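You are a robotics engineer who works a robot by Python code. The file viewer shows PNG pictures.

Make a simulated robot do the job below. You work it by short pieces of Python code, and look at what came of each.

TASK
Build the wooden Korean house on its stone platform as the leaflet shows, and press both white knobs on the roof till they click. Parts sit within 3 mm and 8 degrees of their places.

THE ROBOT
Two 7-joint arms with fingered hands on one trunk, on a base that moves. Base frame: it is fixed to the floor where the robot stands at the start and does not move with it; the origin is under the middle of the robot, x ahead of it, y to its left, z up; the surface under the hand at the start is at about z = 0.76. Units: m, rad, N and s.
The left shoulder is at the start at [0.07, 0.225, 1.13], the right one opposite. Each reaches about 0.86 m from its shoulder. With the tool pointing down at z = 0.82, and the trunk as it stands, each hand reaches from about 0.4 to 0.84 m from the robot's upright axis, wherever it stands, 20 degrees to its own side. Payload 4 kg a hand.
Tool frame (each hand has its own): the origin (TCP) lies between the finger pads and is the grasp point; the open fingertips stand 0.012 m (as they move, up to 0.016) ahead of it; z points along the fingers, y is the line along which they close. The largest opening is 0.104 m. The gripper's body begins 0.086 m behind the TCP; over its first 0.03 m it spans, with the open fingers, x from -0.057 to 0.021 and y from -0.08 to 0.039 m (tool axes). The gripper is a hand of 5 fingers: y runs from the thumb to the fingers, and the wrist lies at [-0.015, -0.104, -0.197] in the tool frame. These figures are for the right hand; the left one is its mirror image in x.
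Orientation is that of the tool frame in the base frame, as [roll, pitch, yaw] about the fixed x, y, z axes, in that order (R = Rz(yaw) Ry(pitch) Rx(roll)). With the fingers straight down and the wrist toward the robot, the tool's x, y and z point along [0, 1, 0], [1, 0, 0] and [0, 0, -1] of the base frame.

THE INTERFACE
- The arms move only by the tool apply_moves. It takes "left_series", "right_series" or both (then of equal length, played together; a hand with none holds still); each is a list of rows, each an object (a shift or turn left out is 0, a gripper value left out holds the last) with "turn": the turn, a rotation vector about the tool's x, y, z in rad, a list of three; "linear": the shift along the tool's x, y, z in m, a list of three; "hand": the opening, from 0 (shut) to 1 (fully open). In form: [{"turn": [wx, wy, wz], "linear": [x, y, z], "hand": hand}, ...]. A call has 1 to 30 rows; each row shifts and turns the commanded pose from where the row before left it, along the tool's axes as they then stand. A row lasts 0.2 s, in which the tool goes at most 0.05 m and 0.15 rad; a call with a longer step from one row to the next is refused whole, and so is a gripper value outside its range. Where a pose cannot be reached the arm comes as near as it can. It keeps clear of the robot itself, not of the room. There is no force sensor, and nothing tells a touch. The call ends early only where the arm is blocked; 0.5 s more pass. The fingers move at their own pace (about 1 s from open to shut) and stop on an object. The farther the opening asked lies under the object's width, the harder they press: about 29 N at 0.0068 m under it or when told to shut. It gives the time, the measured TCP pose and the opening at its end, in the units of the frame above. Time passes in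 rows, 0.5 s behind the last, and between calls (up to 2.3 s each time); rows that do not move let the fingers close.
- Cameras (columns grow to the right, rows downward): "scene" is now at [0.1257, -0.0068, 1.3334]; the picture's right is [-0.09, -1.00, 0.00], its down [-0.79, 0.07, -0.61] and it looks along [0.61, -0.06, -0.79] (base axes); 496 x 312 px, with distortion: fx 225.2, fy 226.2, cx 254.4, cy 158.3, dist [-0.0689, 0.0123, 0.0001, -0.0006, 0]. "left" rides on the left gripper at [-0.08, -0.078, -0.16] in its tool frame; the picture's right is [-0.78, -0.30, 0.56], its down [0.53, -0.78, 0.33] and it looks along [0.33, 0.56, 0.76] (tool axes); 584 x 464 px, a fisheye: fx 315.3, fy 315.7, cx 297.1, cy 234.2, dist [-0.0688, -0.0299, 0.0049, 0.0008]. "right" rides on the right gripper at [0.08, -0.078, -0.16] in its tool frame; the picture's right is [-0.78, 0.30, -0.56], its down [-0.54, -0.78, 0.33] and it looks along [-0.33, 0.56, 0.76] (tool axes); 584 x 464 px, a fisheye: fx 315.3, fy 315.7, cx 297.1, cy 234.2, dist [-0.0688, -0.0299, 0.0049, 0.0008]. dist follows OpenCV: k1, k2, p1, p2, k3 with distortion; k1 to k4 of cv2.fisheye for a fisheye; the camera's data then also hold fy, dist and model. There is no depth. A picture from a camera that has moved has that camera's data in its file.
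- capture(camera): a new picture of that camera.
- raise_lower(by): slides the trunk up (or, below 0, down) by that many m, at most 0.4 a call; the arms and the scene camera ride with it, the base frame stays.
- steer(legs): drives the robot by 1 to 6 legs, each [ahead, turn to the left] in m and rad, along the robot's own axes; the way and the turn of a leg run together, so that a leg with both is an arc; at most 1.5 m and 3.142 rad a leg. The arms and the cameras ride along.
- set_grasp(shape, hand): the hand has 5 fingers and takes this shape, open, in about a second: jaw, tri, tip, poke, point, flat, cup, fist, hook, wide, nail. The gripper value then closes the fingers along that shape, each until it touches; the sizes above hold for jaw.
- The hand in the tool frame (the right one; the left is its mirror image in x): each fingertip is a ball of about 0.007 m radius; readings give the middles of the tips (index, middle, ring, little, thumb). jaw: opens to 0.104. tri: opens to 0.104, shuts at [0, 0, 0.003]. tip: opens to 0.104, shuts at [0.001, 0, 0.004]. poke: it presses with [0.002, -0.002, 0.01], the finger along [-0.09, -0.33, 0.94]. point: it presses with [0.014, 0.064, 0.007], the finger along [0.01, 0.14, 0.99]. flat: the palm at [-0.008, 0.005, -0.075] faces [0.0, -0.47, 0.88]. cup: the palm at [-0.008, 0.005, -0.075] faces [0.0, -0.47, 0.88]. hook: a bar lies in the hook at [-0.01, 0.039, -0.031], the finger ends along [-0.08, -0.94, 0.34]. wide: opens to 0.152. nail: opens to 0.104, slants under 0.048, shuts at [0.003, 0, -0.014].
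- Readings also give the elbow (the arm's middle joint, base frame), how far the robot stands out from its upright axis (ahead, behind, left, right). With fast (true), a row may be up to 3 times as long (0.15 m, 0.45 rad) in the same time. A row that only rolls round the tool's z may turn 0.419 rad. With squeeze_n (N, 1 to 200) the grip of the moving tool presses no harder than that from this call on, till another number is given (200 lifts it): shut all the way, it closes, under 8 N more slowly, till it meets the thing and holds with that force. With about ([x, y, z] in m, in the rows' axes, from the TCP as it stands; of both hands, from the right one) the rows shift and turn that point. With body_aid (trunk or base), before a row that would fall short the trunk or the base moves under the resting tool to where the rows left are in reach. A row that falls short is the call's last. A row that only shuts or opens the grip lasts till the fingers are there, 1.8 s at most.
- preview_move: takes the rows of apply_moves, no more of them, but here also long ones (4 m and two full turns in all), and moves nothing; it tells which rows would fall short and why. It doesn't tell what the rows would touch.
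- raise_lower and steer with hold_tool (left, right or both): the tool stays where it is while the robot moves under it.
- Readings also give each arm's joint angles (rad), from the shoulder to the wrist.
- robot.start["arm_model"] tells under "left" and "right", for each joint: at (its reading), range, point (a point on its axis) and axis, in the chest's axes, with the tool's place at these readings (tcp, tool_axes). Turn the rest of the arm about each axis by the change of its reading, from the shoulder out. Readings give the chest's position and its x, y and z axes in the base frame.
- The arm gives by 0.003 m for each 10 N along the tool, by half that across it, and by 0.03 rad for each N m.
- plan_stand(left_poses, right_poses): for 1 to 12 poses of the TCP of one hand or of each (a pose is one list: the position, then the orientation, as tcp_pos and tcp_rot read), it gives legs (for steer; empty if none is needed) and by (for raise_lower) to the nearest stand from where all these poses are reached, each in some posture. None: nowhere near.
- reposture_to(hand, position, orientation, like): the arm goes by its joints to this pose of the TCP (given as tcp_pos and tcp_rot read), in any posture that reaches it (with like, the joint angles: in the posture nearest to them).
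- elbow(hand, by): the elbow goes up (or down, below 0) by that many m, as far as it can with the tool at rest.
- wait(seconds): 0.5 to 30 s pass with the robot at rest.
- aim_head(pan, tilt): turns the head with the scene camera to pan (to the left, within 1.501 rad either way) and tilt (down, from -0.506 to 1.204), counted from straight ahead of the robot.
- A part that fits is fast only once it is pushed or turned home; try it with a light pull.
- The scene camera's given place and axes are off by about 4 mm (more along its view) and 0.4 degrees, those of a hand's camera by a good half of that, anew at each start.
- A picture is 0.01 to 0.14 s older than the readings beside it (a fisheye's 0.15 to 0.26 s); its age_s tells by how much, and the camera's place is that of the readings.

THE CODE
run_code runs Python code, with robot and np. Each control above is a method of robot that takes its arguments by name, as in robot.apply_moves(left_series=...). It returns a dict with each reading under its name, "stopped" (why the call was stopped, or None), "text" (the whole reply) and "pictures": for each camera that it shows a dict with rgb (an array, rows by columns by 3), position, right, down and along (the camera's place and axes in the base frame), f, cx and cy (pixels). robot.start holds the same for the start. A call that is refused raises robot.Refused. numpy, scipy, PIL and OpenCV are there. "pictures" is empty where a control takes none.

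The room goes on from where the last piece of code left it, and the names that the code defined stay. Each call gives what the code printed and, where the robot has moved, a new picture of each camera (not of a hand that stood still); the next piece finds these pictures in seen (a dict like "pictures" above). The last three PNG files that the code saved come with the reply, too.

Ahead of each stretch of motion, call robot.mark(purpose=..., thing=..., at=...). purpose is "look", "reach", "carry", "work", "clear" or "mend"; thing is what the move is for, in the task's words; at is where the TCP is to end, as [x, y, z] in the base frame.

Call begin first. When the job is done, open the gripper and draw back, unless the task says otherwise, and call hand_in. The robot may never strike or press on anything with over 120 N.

Request:
begin()

```text
The code runs in /workdir/runs/start0.
time: 0.0
left_tcp_pos: [0.4538, 0.2712, 1.0343]
left_tcp_rot: [3.141, 0.001, 1.571]
left_opening: 0.1036
left_shape: jaw
left_fingertips: [[-0.0053, 0.0586, 0.0029], [0.0107, 0.0582, 0.0039], [0.0278, 0.0597, -0.0005], [0.0428, 0.0574, -0.0184], [-0.0005, -0.0587, 0.0024]]
left_joint angles: [0.881, 0.871, -0.283, 2.285, 1.035, -2.007, 0.778]
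left_elbow: [0.2496, 0.4743, 1.0055]
right_tcp_pos: [0.4735, -0.1798, 1.0427]
right_tcp_rot: [3.14, 0.0, 1.568]
right_opening: 0.1038
right_shape: jaw
right_fingertips: [[0.0061, 0.0588, 0.0034], [-0.0113, 0.0588, 0.0035], [-0.0287, 0.0588, 0.0004], [-0.043, 0.0574, -0.0194], [0.0, -0.0587, 0.0024]]
right_joint angles: [1.346, 0.827, -0.895, 2.22, 1.1, -1.859, 1.126]
right_elbow: [0.3009, -0.4557, 1.0893]
trunk travel left (down, up): [-0.625, 0.315]
robot x, y, heading: [-0.0001, 0.0009, 0.003]
stands out: [0.551, 0.27, 0.554, 0.534]
chest position: [0.0005, -0.0004, 1.1301]
chest axes: [[1.0, 0.0, -0.0002], [0.0, 1.0, 0.0], [0.0002, 0.0, 1.0]]
head pan, tilt: [-0.091, 0.909]
at 0 s; pictures: scene, right, left
```

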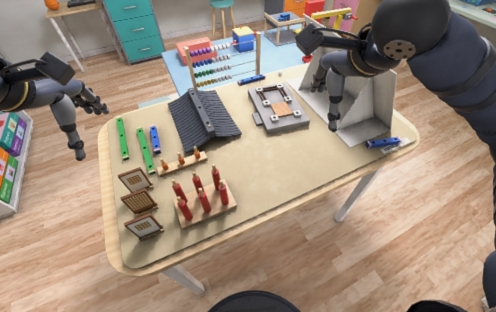

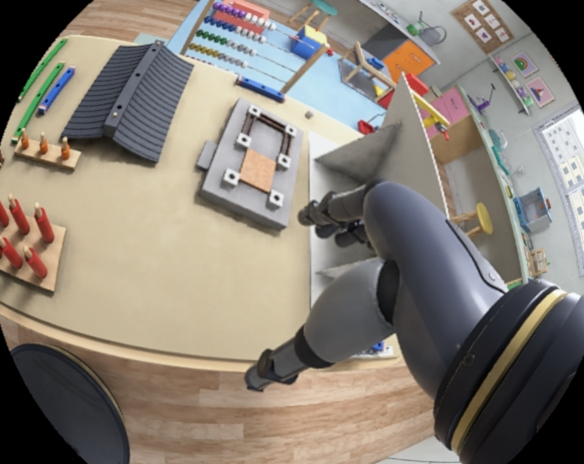

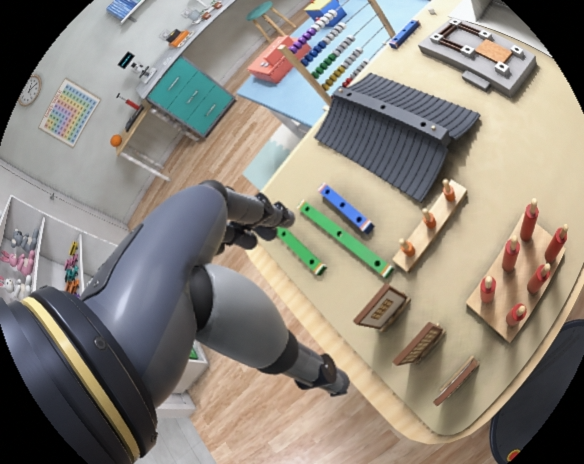

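```python
import cv2, json
from PIL import Image
def save(rgb,name,s=3,box=None):
    if box is not None:
        x0,y0,x1,y1=box; rgb=rgb[y0:y1,x0:x1]
    im=cv2.resize(rgb,None,fx=s,fy=s,interpolation=cv2.INTER_CUBIC)
    Image.fromarray(im).save(name)
P=robot.start['pictures']
for k in P:
    print(k,{a:b for a,b in P[k].items() if a!='rgb'})
    save(P[k]['rgb'],k+'.png',3)
print(robot.start.keys())
print(robot.start['arm_model'])
```

```text
scene {'position': array([ 0.1257, -0.0068,  1.3334]), 'right': array([-0.0901, -0.9959,  0.    ]), 'down': array([-0.7856,  0.0711, -0.6146]), 'along': array([ 0.6121, -0.0554, -0.7888]), 'f': 225.2, 'cx': 254.4, 'cy': 158.3, 'fy': 226.2, 'dist': array([-0.0689,  0.0123,  0.0001, -0.0006,  0.    ]), 'model': 'radial', 'age_s': 0.074}
right {'position': array([ 0.3978, -0.0987,  1.2028]), 'right': array([ 0.2958, -0.7761,  0.5569]), 'down': array([-0.7765, -0.535 , -0.333 ]), 'along': array([ 0.5564, -0.3339, -0.7609]), 'f': 315.3, 'cx': 297.1, 'cy': 234.2, 'fy': 315.7, 'dist': array([-0.0688, -0.0299,  0.0049,  0.0008]), 'model': 'fisheye', 'age_s': 0.212}
left {'position': array([0.374, 0.189, 1.195]), 'right': array([-0.2956, -0.7762, -0.5569]), 'down': array([-0.777 ,  0.5345, -0.3324]), 'along': array([ 0.5557,  0.3345, -0.7611]), 'f': 315.3, 'cx': 297.1, 'cy': 234.2, 'fy': 315.7, 'dist': array([-0.0688, -0.0299,  0.0049,  0.0008]), 'model': 'fisheye', 'age_s': 0.215}
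dict_keys(['stopped', 'text', 'time', 'left_tcp_pos', 'left_tcp_rot', 'left_opening', 'left_shape', 'left_fingertips', 'left_joint angles', 'left_elbow', 'right_tcp_pos', 'right_tcp_rot', 'right_opening', 'right_shape', 'right_fingertips', 'right_joint angles', 'right_elbow', 'trunk travel left (down, up)', 'robot x, y, heading', 'stands out', 'chest position', 'chest axes', 'head pan, tilt', 'pictures', 'arm_model'])
{'left': {'at': [0.88122, 0.87109, -0.28274, 2.28411, 1.03515, -2.00695, 0.77859], 'range': [[-1.15192, 2.96706], [-0.40143, 2.56563], [-2.56563, 2.56563], [0.03491, 2.51327], [-2.86234, 2.86234], [-2.00713, 2.00713], [-3.00197, 3.00197]], 'point': [[0.0698, 0.155, 0.0001], [0.0698, 0.225, 0.0001], [0.119, 0.3007, -0.0405], [0.2493, 0.4738, -0.123], [0.2929, 0.4199, -0.0493], [0.348, 0.2857, 0.1037], [0.381, 0.2857, 0.0598]], 'axis': [[0.0, -1.0, 0.0], [0.6361, 0.0, 0.7716], [-0.4969, -0.7651, 0.4096], [0.3894, -0.6184, -0.6826], [-0.2612, 0.6365, -0.7257], [-0.5609, -0.7119, -0.4226], [-0.6017, 0.0, 0.7987]], 'slides': [False, False, False, False, False, False, False], 'tcp': [0.4524, 0.2707, -0.0936], 'tool_axes': [[-0.0001, 1.0, 0.0], [1.0, 0.0001, -0.0001], [-0.0001, 0.0, -1.0]]}, 'right': {'at': [1.34547, 0.82781, -0.89518, 2.21971, 1.10008, -1.85895, 1.12644], 'range': [[-1.15192, 2.96706], [-0.40143, 2.56563], [-2.56563, 2.56563], [0.03491, 2.51327], [-2.86234, 2.86234], [-2.00713, 2.00713], [-3.00197, 3.00197]], 'point': [[0.0698, -0.155, 0.0001], [0.0698, -0.225, 0.0001], [0.1351, -0.2979, -0.0149], [0.3014, -0.4575, -0.0402], [0.3362, -0.377, 0.0103], [0.3697, -0.1945, 0.1104], [0.4028, -0.1946, 0.0665]], 'axis': [[0.0, -1.0, 0.0], [-0.2233, 0.0, -0.9747], [0.6594, -0.7365, -0.1511], [-0.2747, -0.4231, 0.8634], [0.1591, 0.8656, 0.4748], [0.7206, -0.4305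, 0.5435], [0.6018, -0.0009, -0.7986]], 'slides': [False, False, False, False, False, False, False], 'tcp': [0.4741, -0.1797, -0.0868], 'tool_axes': [[0.001, 1.0, -0.0004], [1.0, -0.001, 0.0], [0.0, -0.0004, -1.0]]}}
at 0 s; pictures: scene.png, right.png, left.png
```

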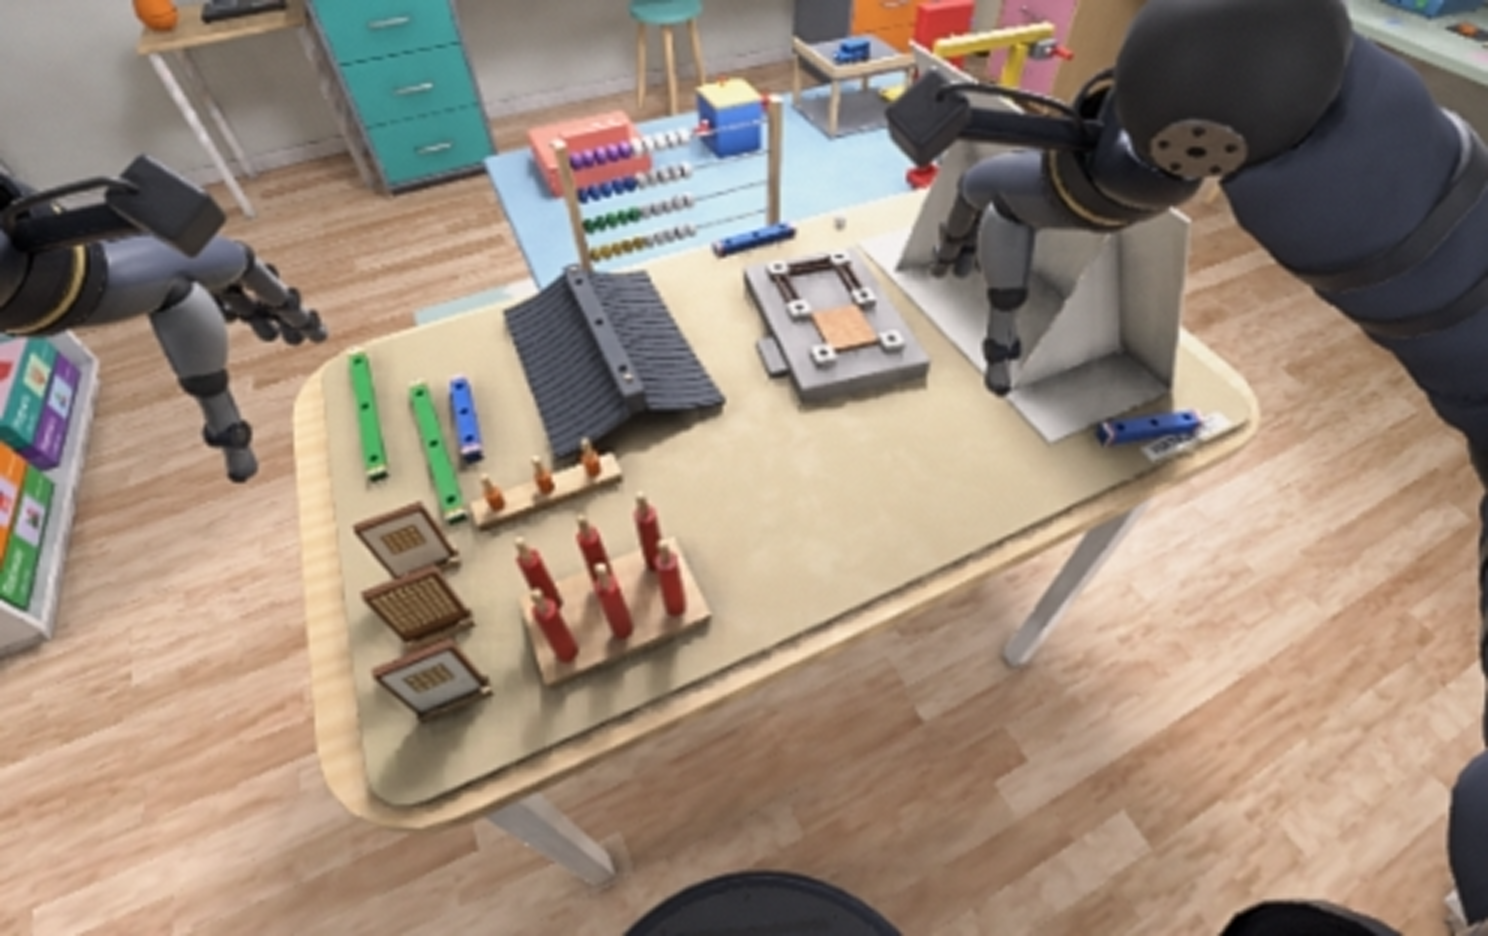

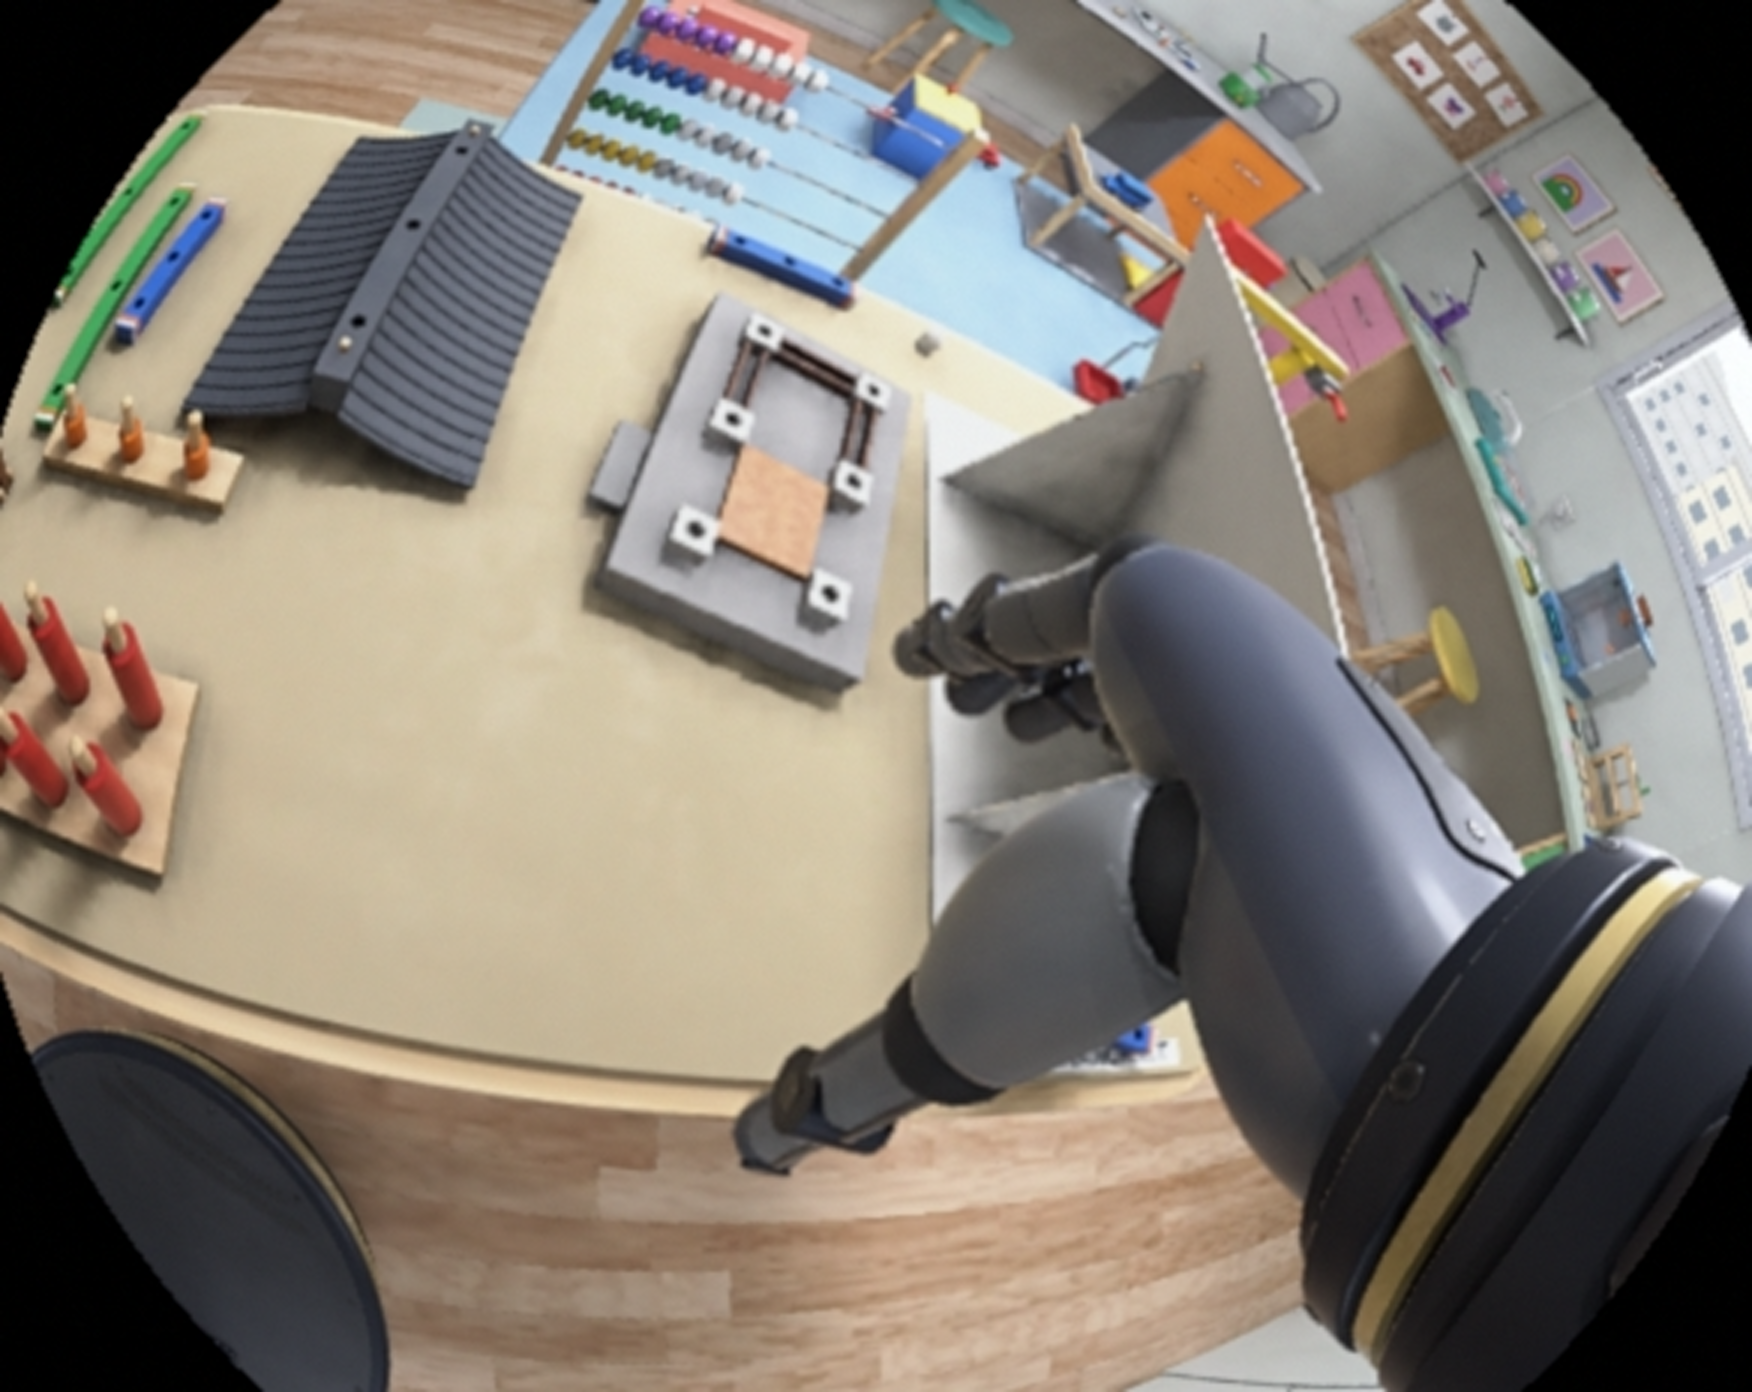

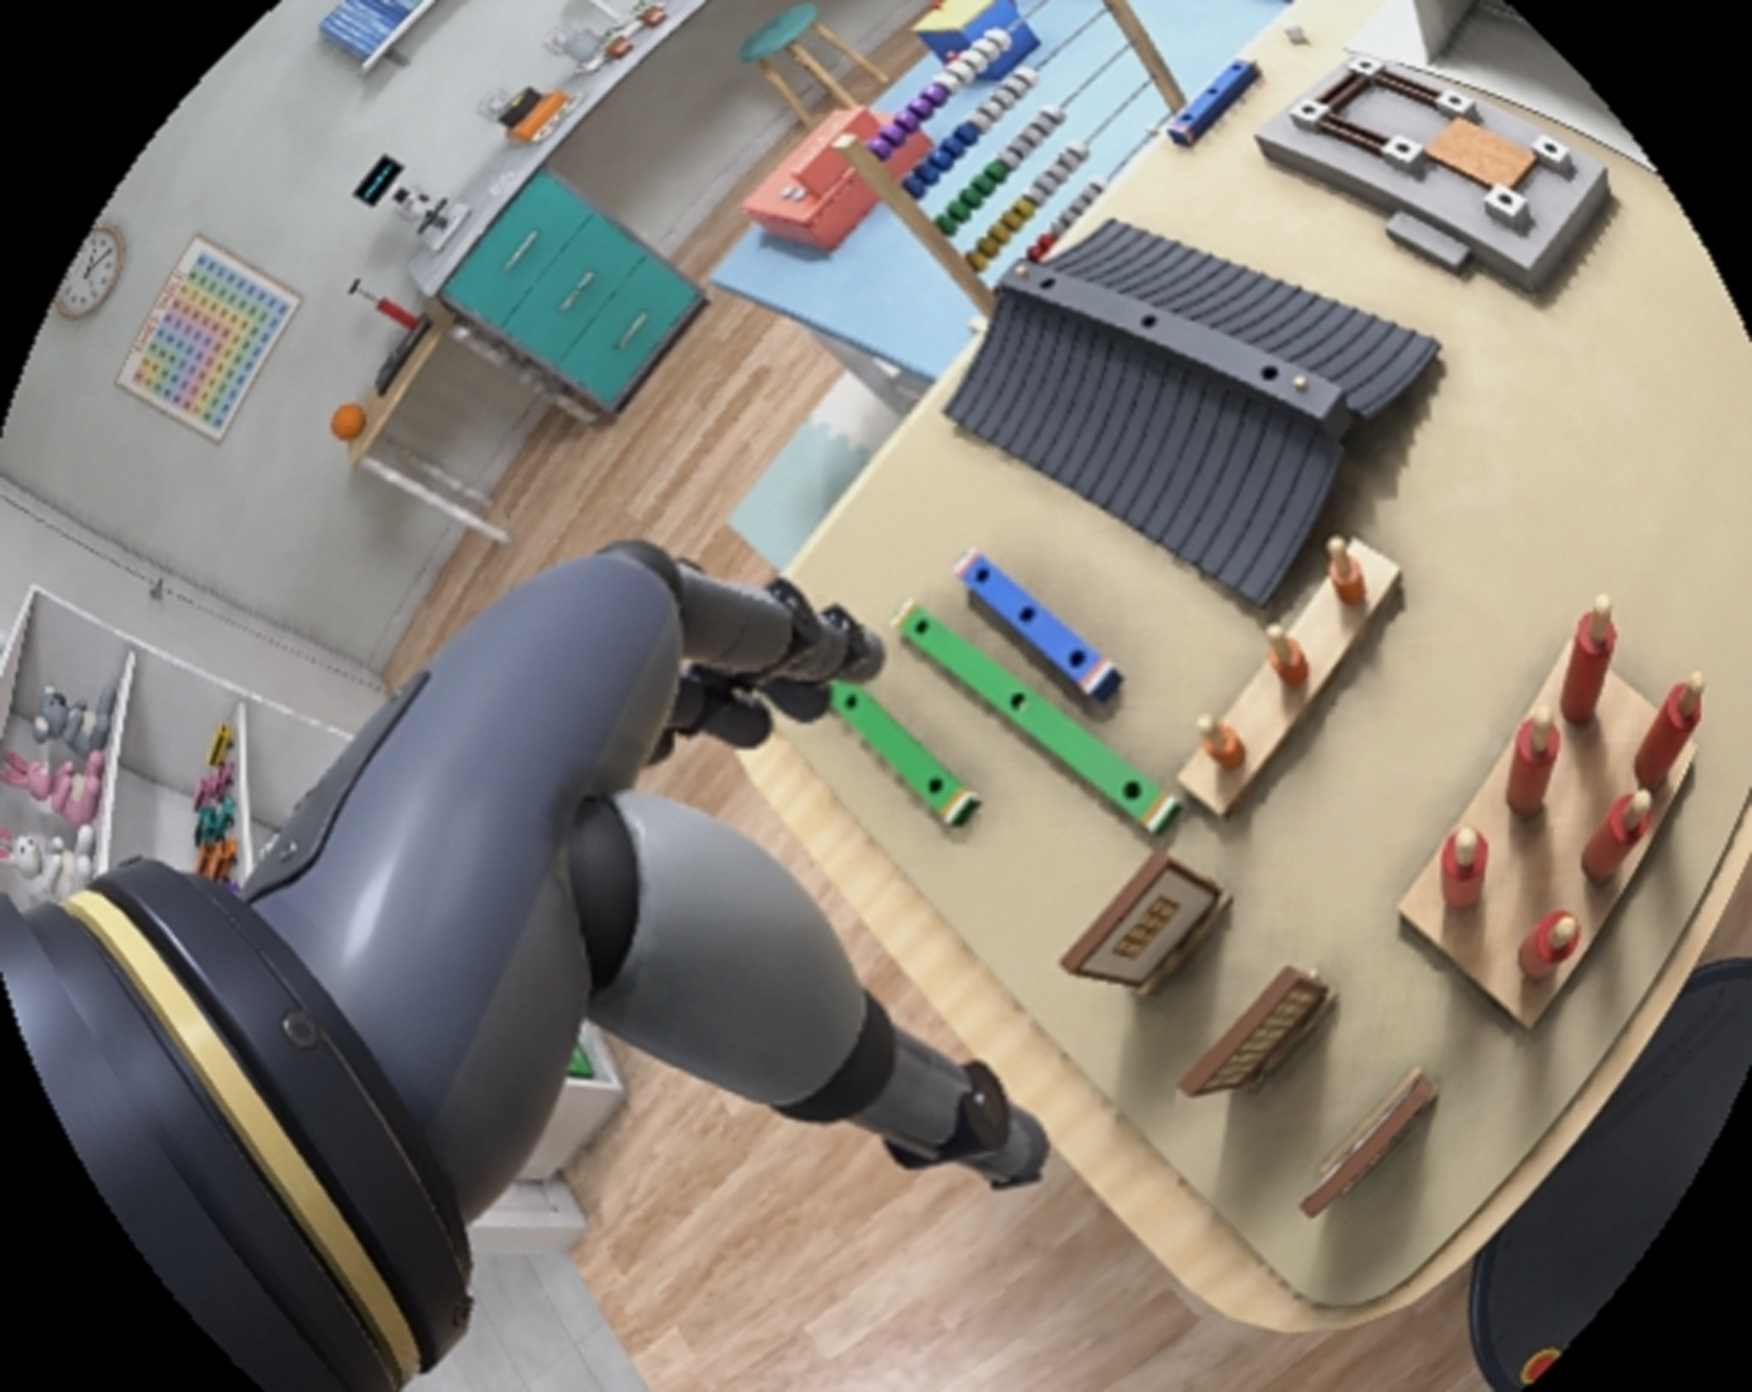

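```python
from scipy.spatial.transform import Rotation as Rot
def proj(c,X):
    X=np.asarray(X,float); sh=X.shape[:-1]; X=X.reshape(-1,3)-c['position']
    x=X@c['right']; y=X@c['down']; z=X@c['along']
    d=c['dist']
    if c['model']=='fisheye':
        r=np.hypot(x,y); th=np.arctan2(r,z)
        td=th*(1+d[0]*th**2+d[1]*th**4+d[2]*th**6+d[3]*th**8)
        s=td/np.maximum(r,1e-9); u=x*s; v=y*s
        bad=th>1.35
    else:
        zz=np.maximum(z,1e-6); a=x/zz;b=y/zz;r2=a*a+b*b
        k=1+d[0]*r2+d[1]*r2**2+d[4]*r2**3
        u=a*k+2*d[2]*a*b+d[3]*(r2+2*a*a); v=b*k+d[2]*(r2+2*b*b)+2*d[3]*a*b
        bad=(z<=0)|(r2>3.5)
    o=np.stack([u*c['f']+c['cx'],v*c['fy']+c['cy']],-1); o[bad]=-1e4
    return o.reshape(sh+(2,))
def ray(c,uv):
    K=np.array([[c['f'],0,c['cx']],[0,c['fy'],c['cy']],[0,0,1.]])
    p=np.array(uv,float).reshape(-1,1,2)
    if c['model']=='fisheye':
        a=(p[:,0,0]-c['cx'])/c['f']; b=(p[:,0,1]-c['cy'])/c['fy']; td=np.hypot(a,b); th=td.copy(); d=c['dist']
        for i in range(30):
            f=th*(1+d[0]*th**2+d[1]*th**4+d[2]*th**6+d[3]*th**8)-td
            df=1+3*d[0]*th**2+5*d[1]*th**4+7*d[2]*th**6+9*d[3]*th**8
            th-=f/df
        s=np.sin(th)/np.maximum(td,1e-9); v=np.stack([a*s,b*s,np.cos(th)],-1)
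    else:
        n=cv2.undistortPointsIter(p,K,np.array(c['dist']),None,None,(3,100,1e-10))[:,0]
        v=np.c_[n,np.ones(len(n))]
    v=v@np.array([c['right'],c['down'],c['along']]); v/=np.linalg.norm(v,axis=1)[:,None]
    return v[0] if np.ndim(uv)==1 else v
def onz(c,uv,z):
    v=ray(c,uv); t=(z-c['position'][2])/v[...,2]
    return c['position']+v*np.asarray(t)[...,None]
def tri(obs):
    A=np.zeros((3,3));b=np.zeros(3)
    for c,uv in obs:
        v=ray(c,uv);M=np.eye(3)-np.outer(v,v);A+=M;b+=M@c['position']
    X=np.linalg.solve(A,b)
    return X,[np.round(proj(c,X)-np.array(uv),1) for c,uv in obs]
def topview(c,z,xr,yr,res=0.001,grid=0.05,name=None):
    xs=np.arange(xr[1],xr[0],-res); ys=np.arange(yr[1],yr[0],-res)
    G=np.stack(list(np.meshgrid(xs,ys,indexing='ij'))+[np.full((len(xs),len(ys)),z)],-1)
    uv=proj(c,G).astype(np.float32)
    im=cv2.remap(c['rgb'],uv[...,0],uv[...,1],cv2.INTER_CUBIC)
    if grid:
        ov=im.copy()
        for x in np.arange(np.ceil(xr[0]/grid)*grid,xr[1],grid):
            r=int(round((xr[1]-x)/res)); cv2.line(ov,(0,r),(im.shape[1],r),(255,255,0),1); cv2.putText(im,'%.2f'%x,(2,r-2),0,0.4,(255,0,0),1); cv2.putText(ov,'%.2f'%x,(2,r-2),0,0.4,(255,0,0),1)
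        for y in np.arange(np.ceil(yr[0]/grid)*grid,yr[1],grid):
            r=int(round((yr[1]-y)/res)); cv2.line(ov,(r,0),(r,im.shape[0]),(255,255,0),1); cv2.putText(im,'%.2f'%y,(r+2,12),0,0.4,(255,0,0),1); cv2.putText(ov,'%.2f'%y,(r+2,12),0,0.4,(255,0,0),1)
        im=cv2.addWeighted(im,0.7,ov,0.3,0)
    if name: Image.fromarray(im).save(name)
    return im
S0,R0,L0=P['scene'],P['right'],P['left']
topview(S0,0.76,(0.15,0.95),(-0.7,0.5),0.0008,name='t1.png')
save(S0['rgb'],'t2.png',8,(280,0,440,170))
for nm,o in {'pl_nr':[(S0,(891/3,339/3)),(R0,(830/3,594/3)),(L0,(1551/3,147/3))],
 'pl_nl':[(S0,(824/3,353/3)),(R0,(696/3,529/3)),(L0,(1506/3,199/3))],
 'pl_fl':[(S0,(779/3,267/3)),(R0,(765/3,330/3)),(L0,(1309/3,109/3))],
 'knob':[(S0,(628/3,377/3)),(R0,(344/3,344/3)),(L0,(1300/3,382/3))],
 'boardtopfar':[(S0,(912/3,43/3)),(R0,(1210/3,216/3))],
 'blue':[(S0,(465/3,411/3)),(R0,(175/3,258/3)),(L0,(1026/3,614/3))],
 }.items(): print(nm,tri([(c,np.array(u)-1/3) for c,u in o]))
```

```text
pl_nr (array([ 0.71960073, -0.2108412 ,  0.81227534]), [array([ 0.4, -0.4]), array([-0.7,  0. ]), array([0. , 0.3])])
pl_nl (array([ 0.70413737, -0.12943461,  0.81042191]), [array([ 0.4, -0.4]), array([-0.8,  0.3]), array([-0.2,  0.1])])
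pl_fl (array([ 0.87009859, -0.09444775,  0.81120334]), [array([0.2, 0.1]), array([-0.2, -0.3]), array([-0.1, -0. ])])
knob (array([0.65942279, 0.08697774, 0.83216996]), [array([1.1, 0.1]), array([-1. , -0.8]), array([-0.9,  0.3])])
boardtopfar (array([ 0.99860996, -0.26382359,  1.03078709]), [array([-0.2,  0.1]), array([0.3, 0.2])])
blue (array([0.67697275, 0.27997343, 0.77933807]), [array([1.5, 0.4]), array([-0.5, -0.8]), array([-1.4,  0.4])])
at 0 s; pictures: t1.png, t2.png
```

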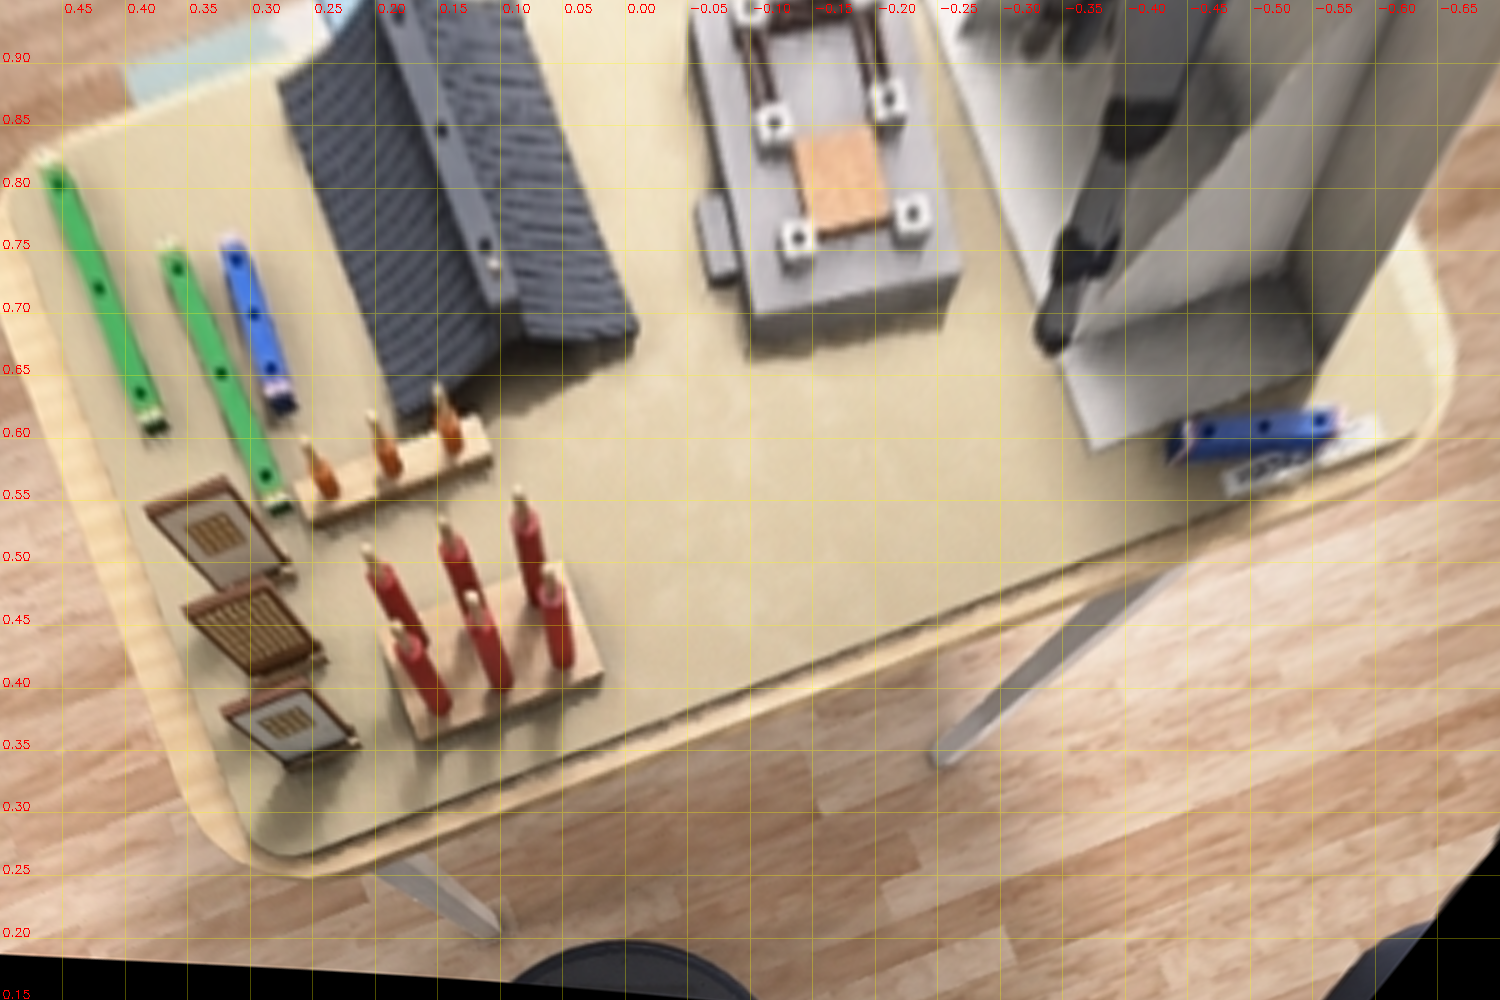

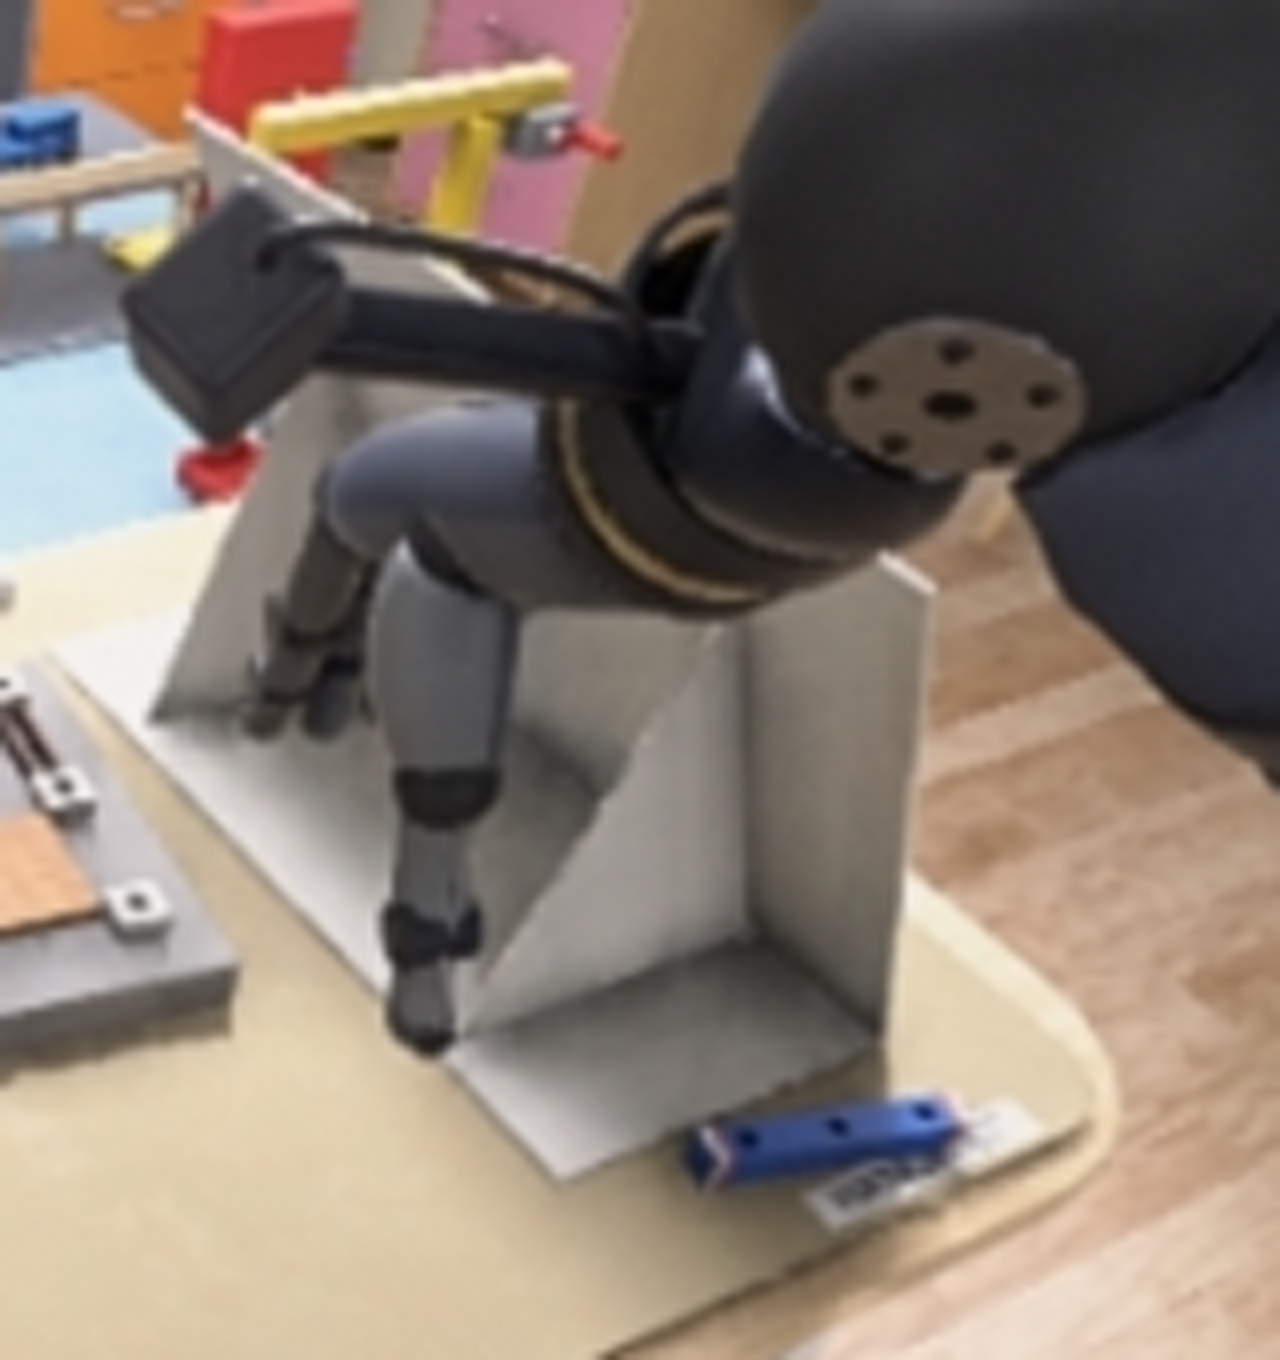

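```python
def crop(c,box,s=8,name=None,pts=None,tick=10,gain=1.0,lines=None):
    x0,y0,x1,y1=[int(b) for b in box]; rgb=c['rgb']
    M=np.array([[s,0,-x0*s],[0,s,-y0*s]],float)
    im=cv2.warpAffine(rgb,M,((x1-x0)*s,(y1-y0)*s),flags=cv2.INTER_CUBIC)
    if gain!=1: im=(255*(im/255.)**(1/gain)).astype(np.uint8)
    im=np.ascontiguousarray(im)
    for x in range((x0//tick+1)*tick,x1,tick):
        cv2.line(im,((x-x0)*s,0),((x-x0)*s,8),(255,255,0),1); cv2.putText(im,str(x),((x-x0)*s-12,20),0,0.4,(255,255,0),1)
    for y in range((y0//tick+1)*tick,y1,tick):
        cv2.line(im,(0,(y-y0)*s),(8,(y-y0)*s),(255,255,0),1); cv2.putText(im,str(y),(10,(y-y0)*s+4),0,0.4,(255,255,0),1)
    if pts is not None:
        for p in np.reshape(proj(c,pts),(-1,2)):
            if p[0]>-1e3: cv2.drawMarker(im,(int(round((p[0]-x0)*s)),int(round((p[1]-y0)*s))),(0,255,255),cv2.MARKER_CROSS,9,1)
    if lines is not None:
        for L in lines:
            p=proj(c,L)
            if p.min()>-1e3: cv2.polylines(im,[np.round((p-[x0,y0])*s*16).astype(np.int32)],False,(0,255,255),1,cv2.LINE_AA,4)
    if name: Image.fromarray(im).save(name)
    return im
f3=lambda *a: np.array(a)/3-1/3
print('legs',onz(S0,f3(600,878),0),onz(S0,f3(1015,660),0))
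print('board top near',onz(S0,f3(1188,220),1.031),'bot',onz(S0,f3(1173,388),0.765))
print('edge',onz(S0,f3(470,812),0.76),onz(S0,f3(800,660),0.76),onz(S0,f3(1140,497),0.76))
crop(L0,(340,160,584,420),6,'a.png',tick=20)
crop(R0,(180,60,330,240),8,'b.png')
crop(S0,(110,110,250,250),10,'c.png')
```

```text
legs [0.30470493 0.2642455  0.        ] [ 0.62928267 -0.57914308  0.        ]
board top near [ 0.60061204 -0.4105952   1.031     ] bot [ 0.65684144 -0.55688789  0.765     ]
edge [0.25680826 0.21533589 0.76      ] [ 0.36134442 -0.06022279  0.76      ] [ 0.50586004 -0.44634343  0.76      ]
at 0 s; pictures: a.png, b.png, c.png
```

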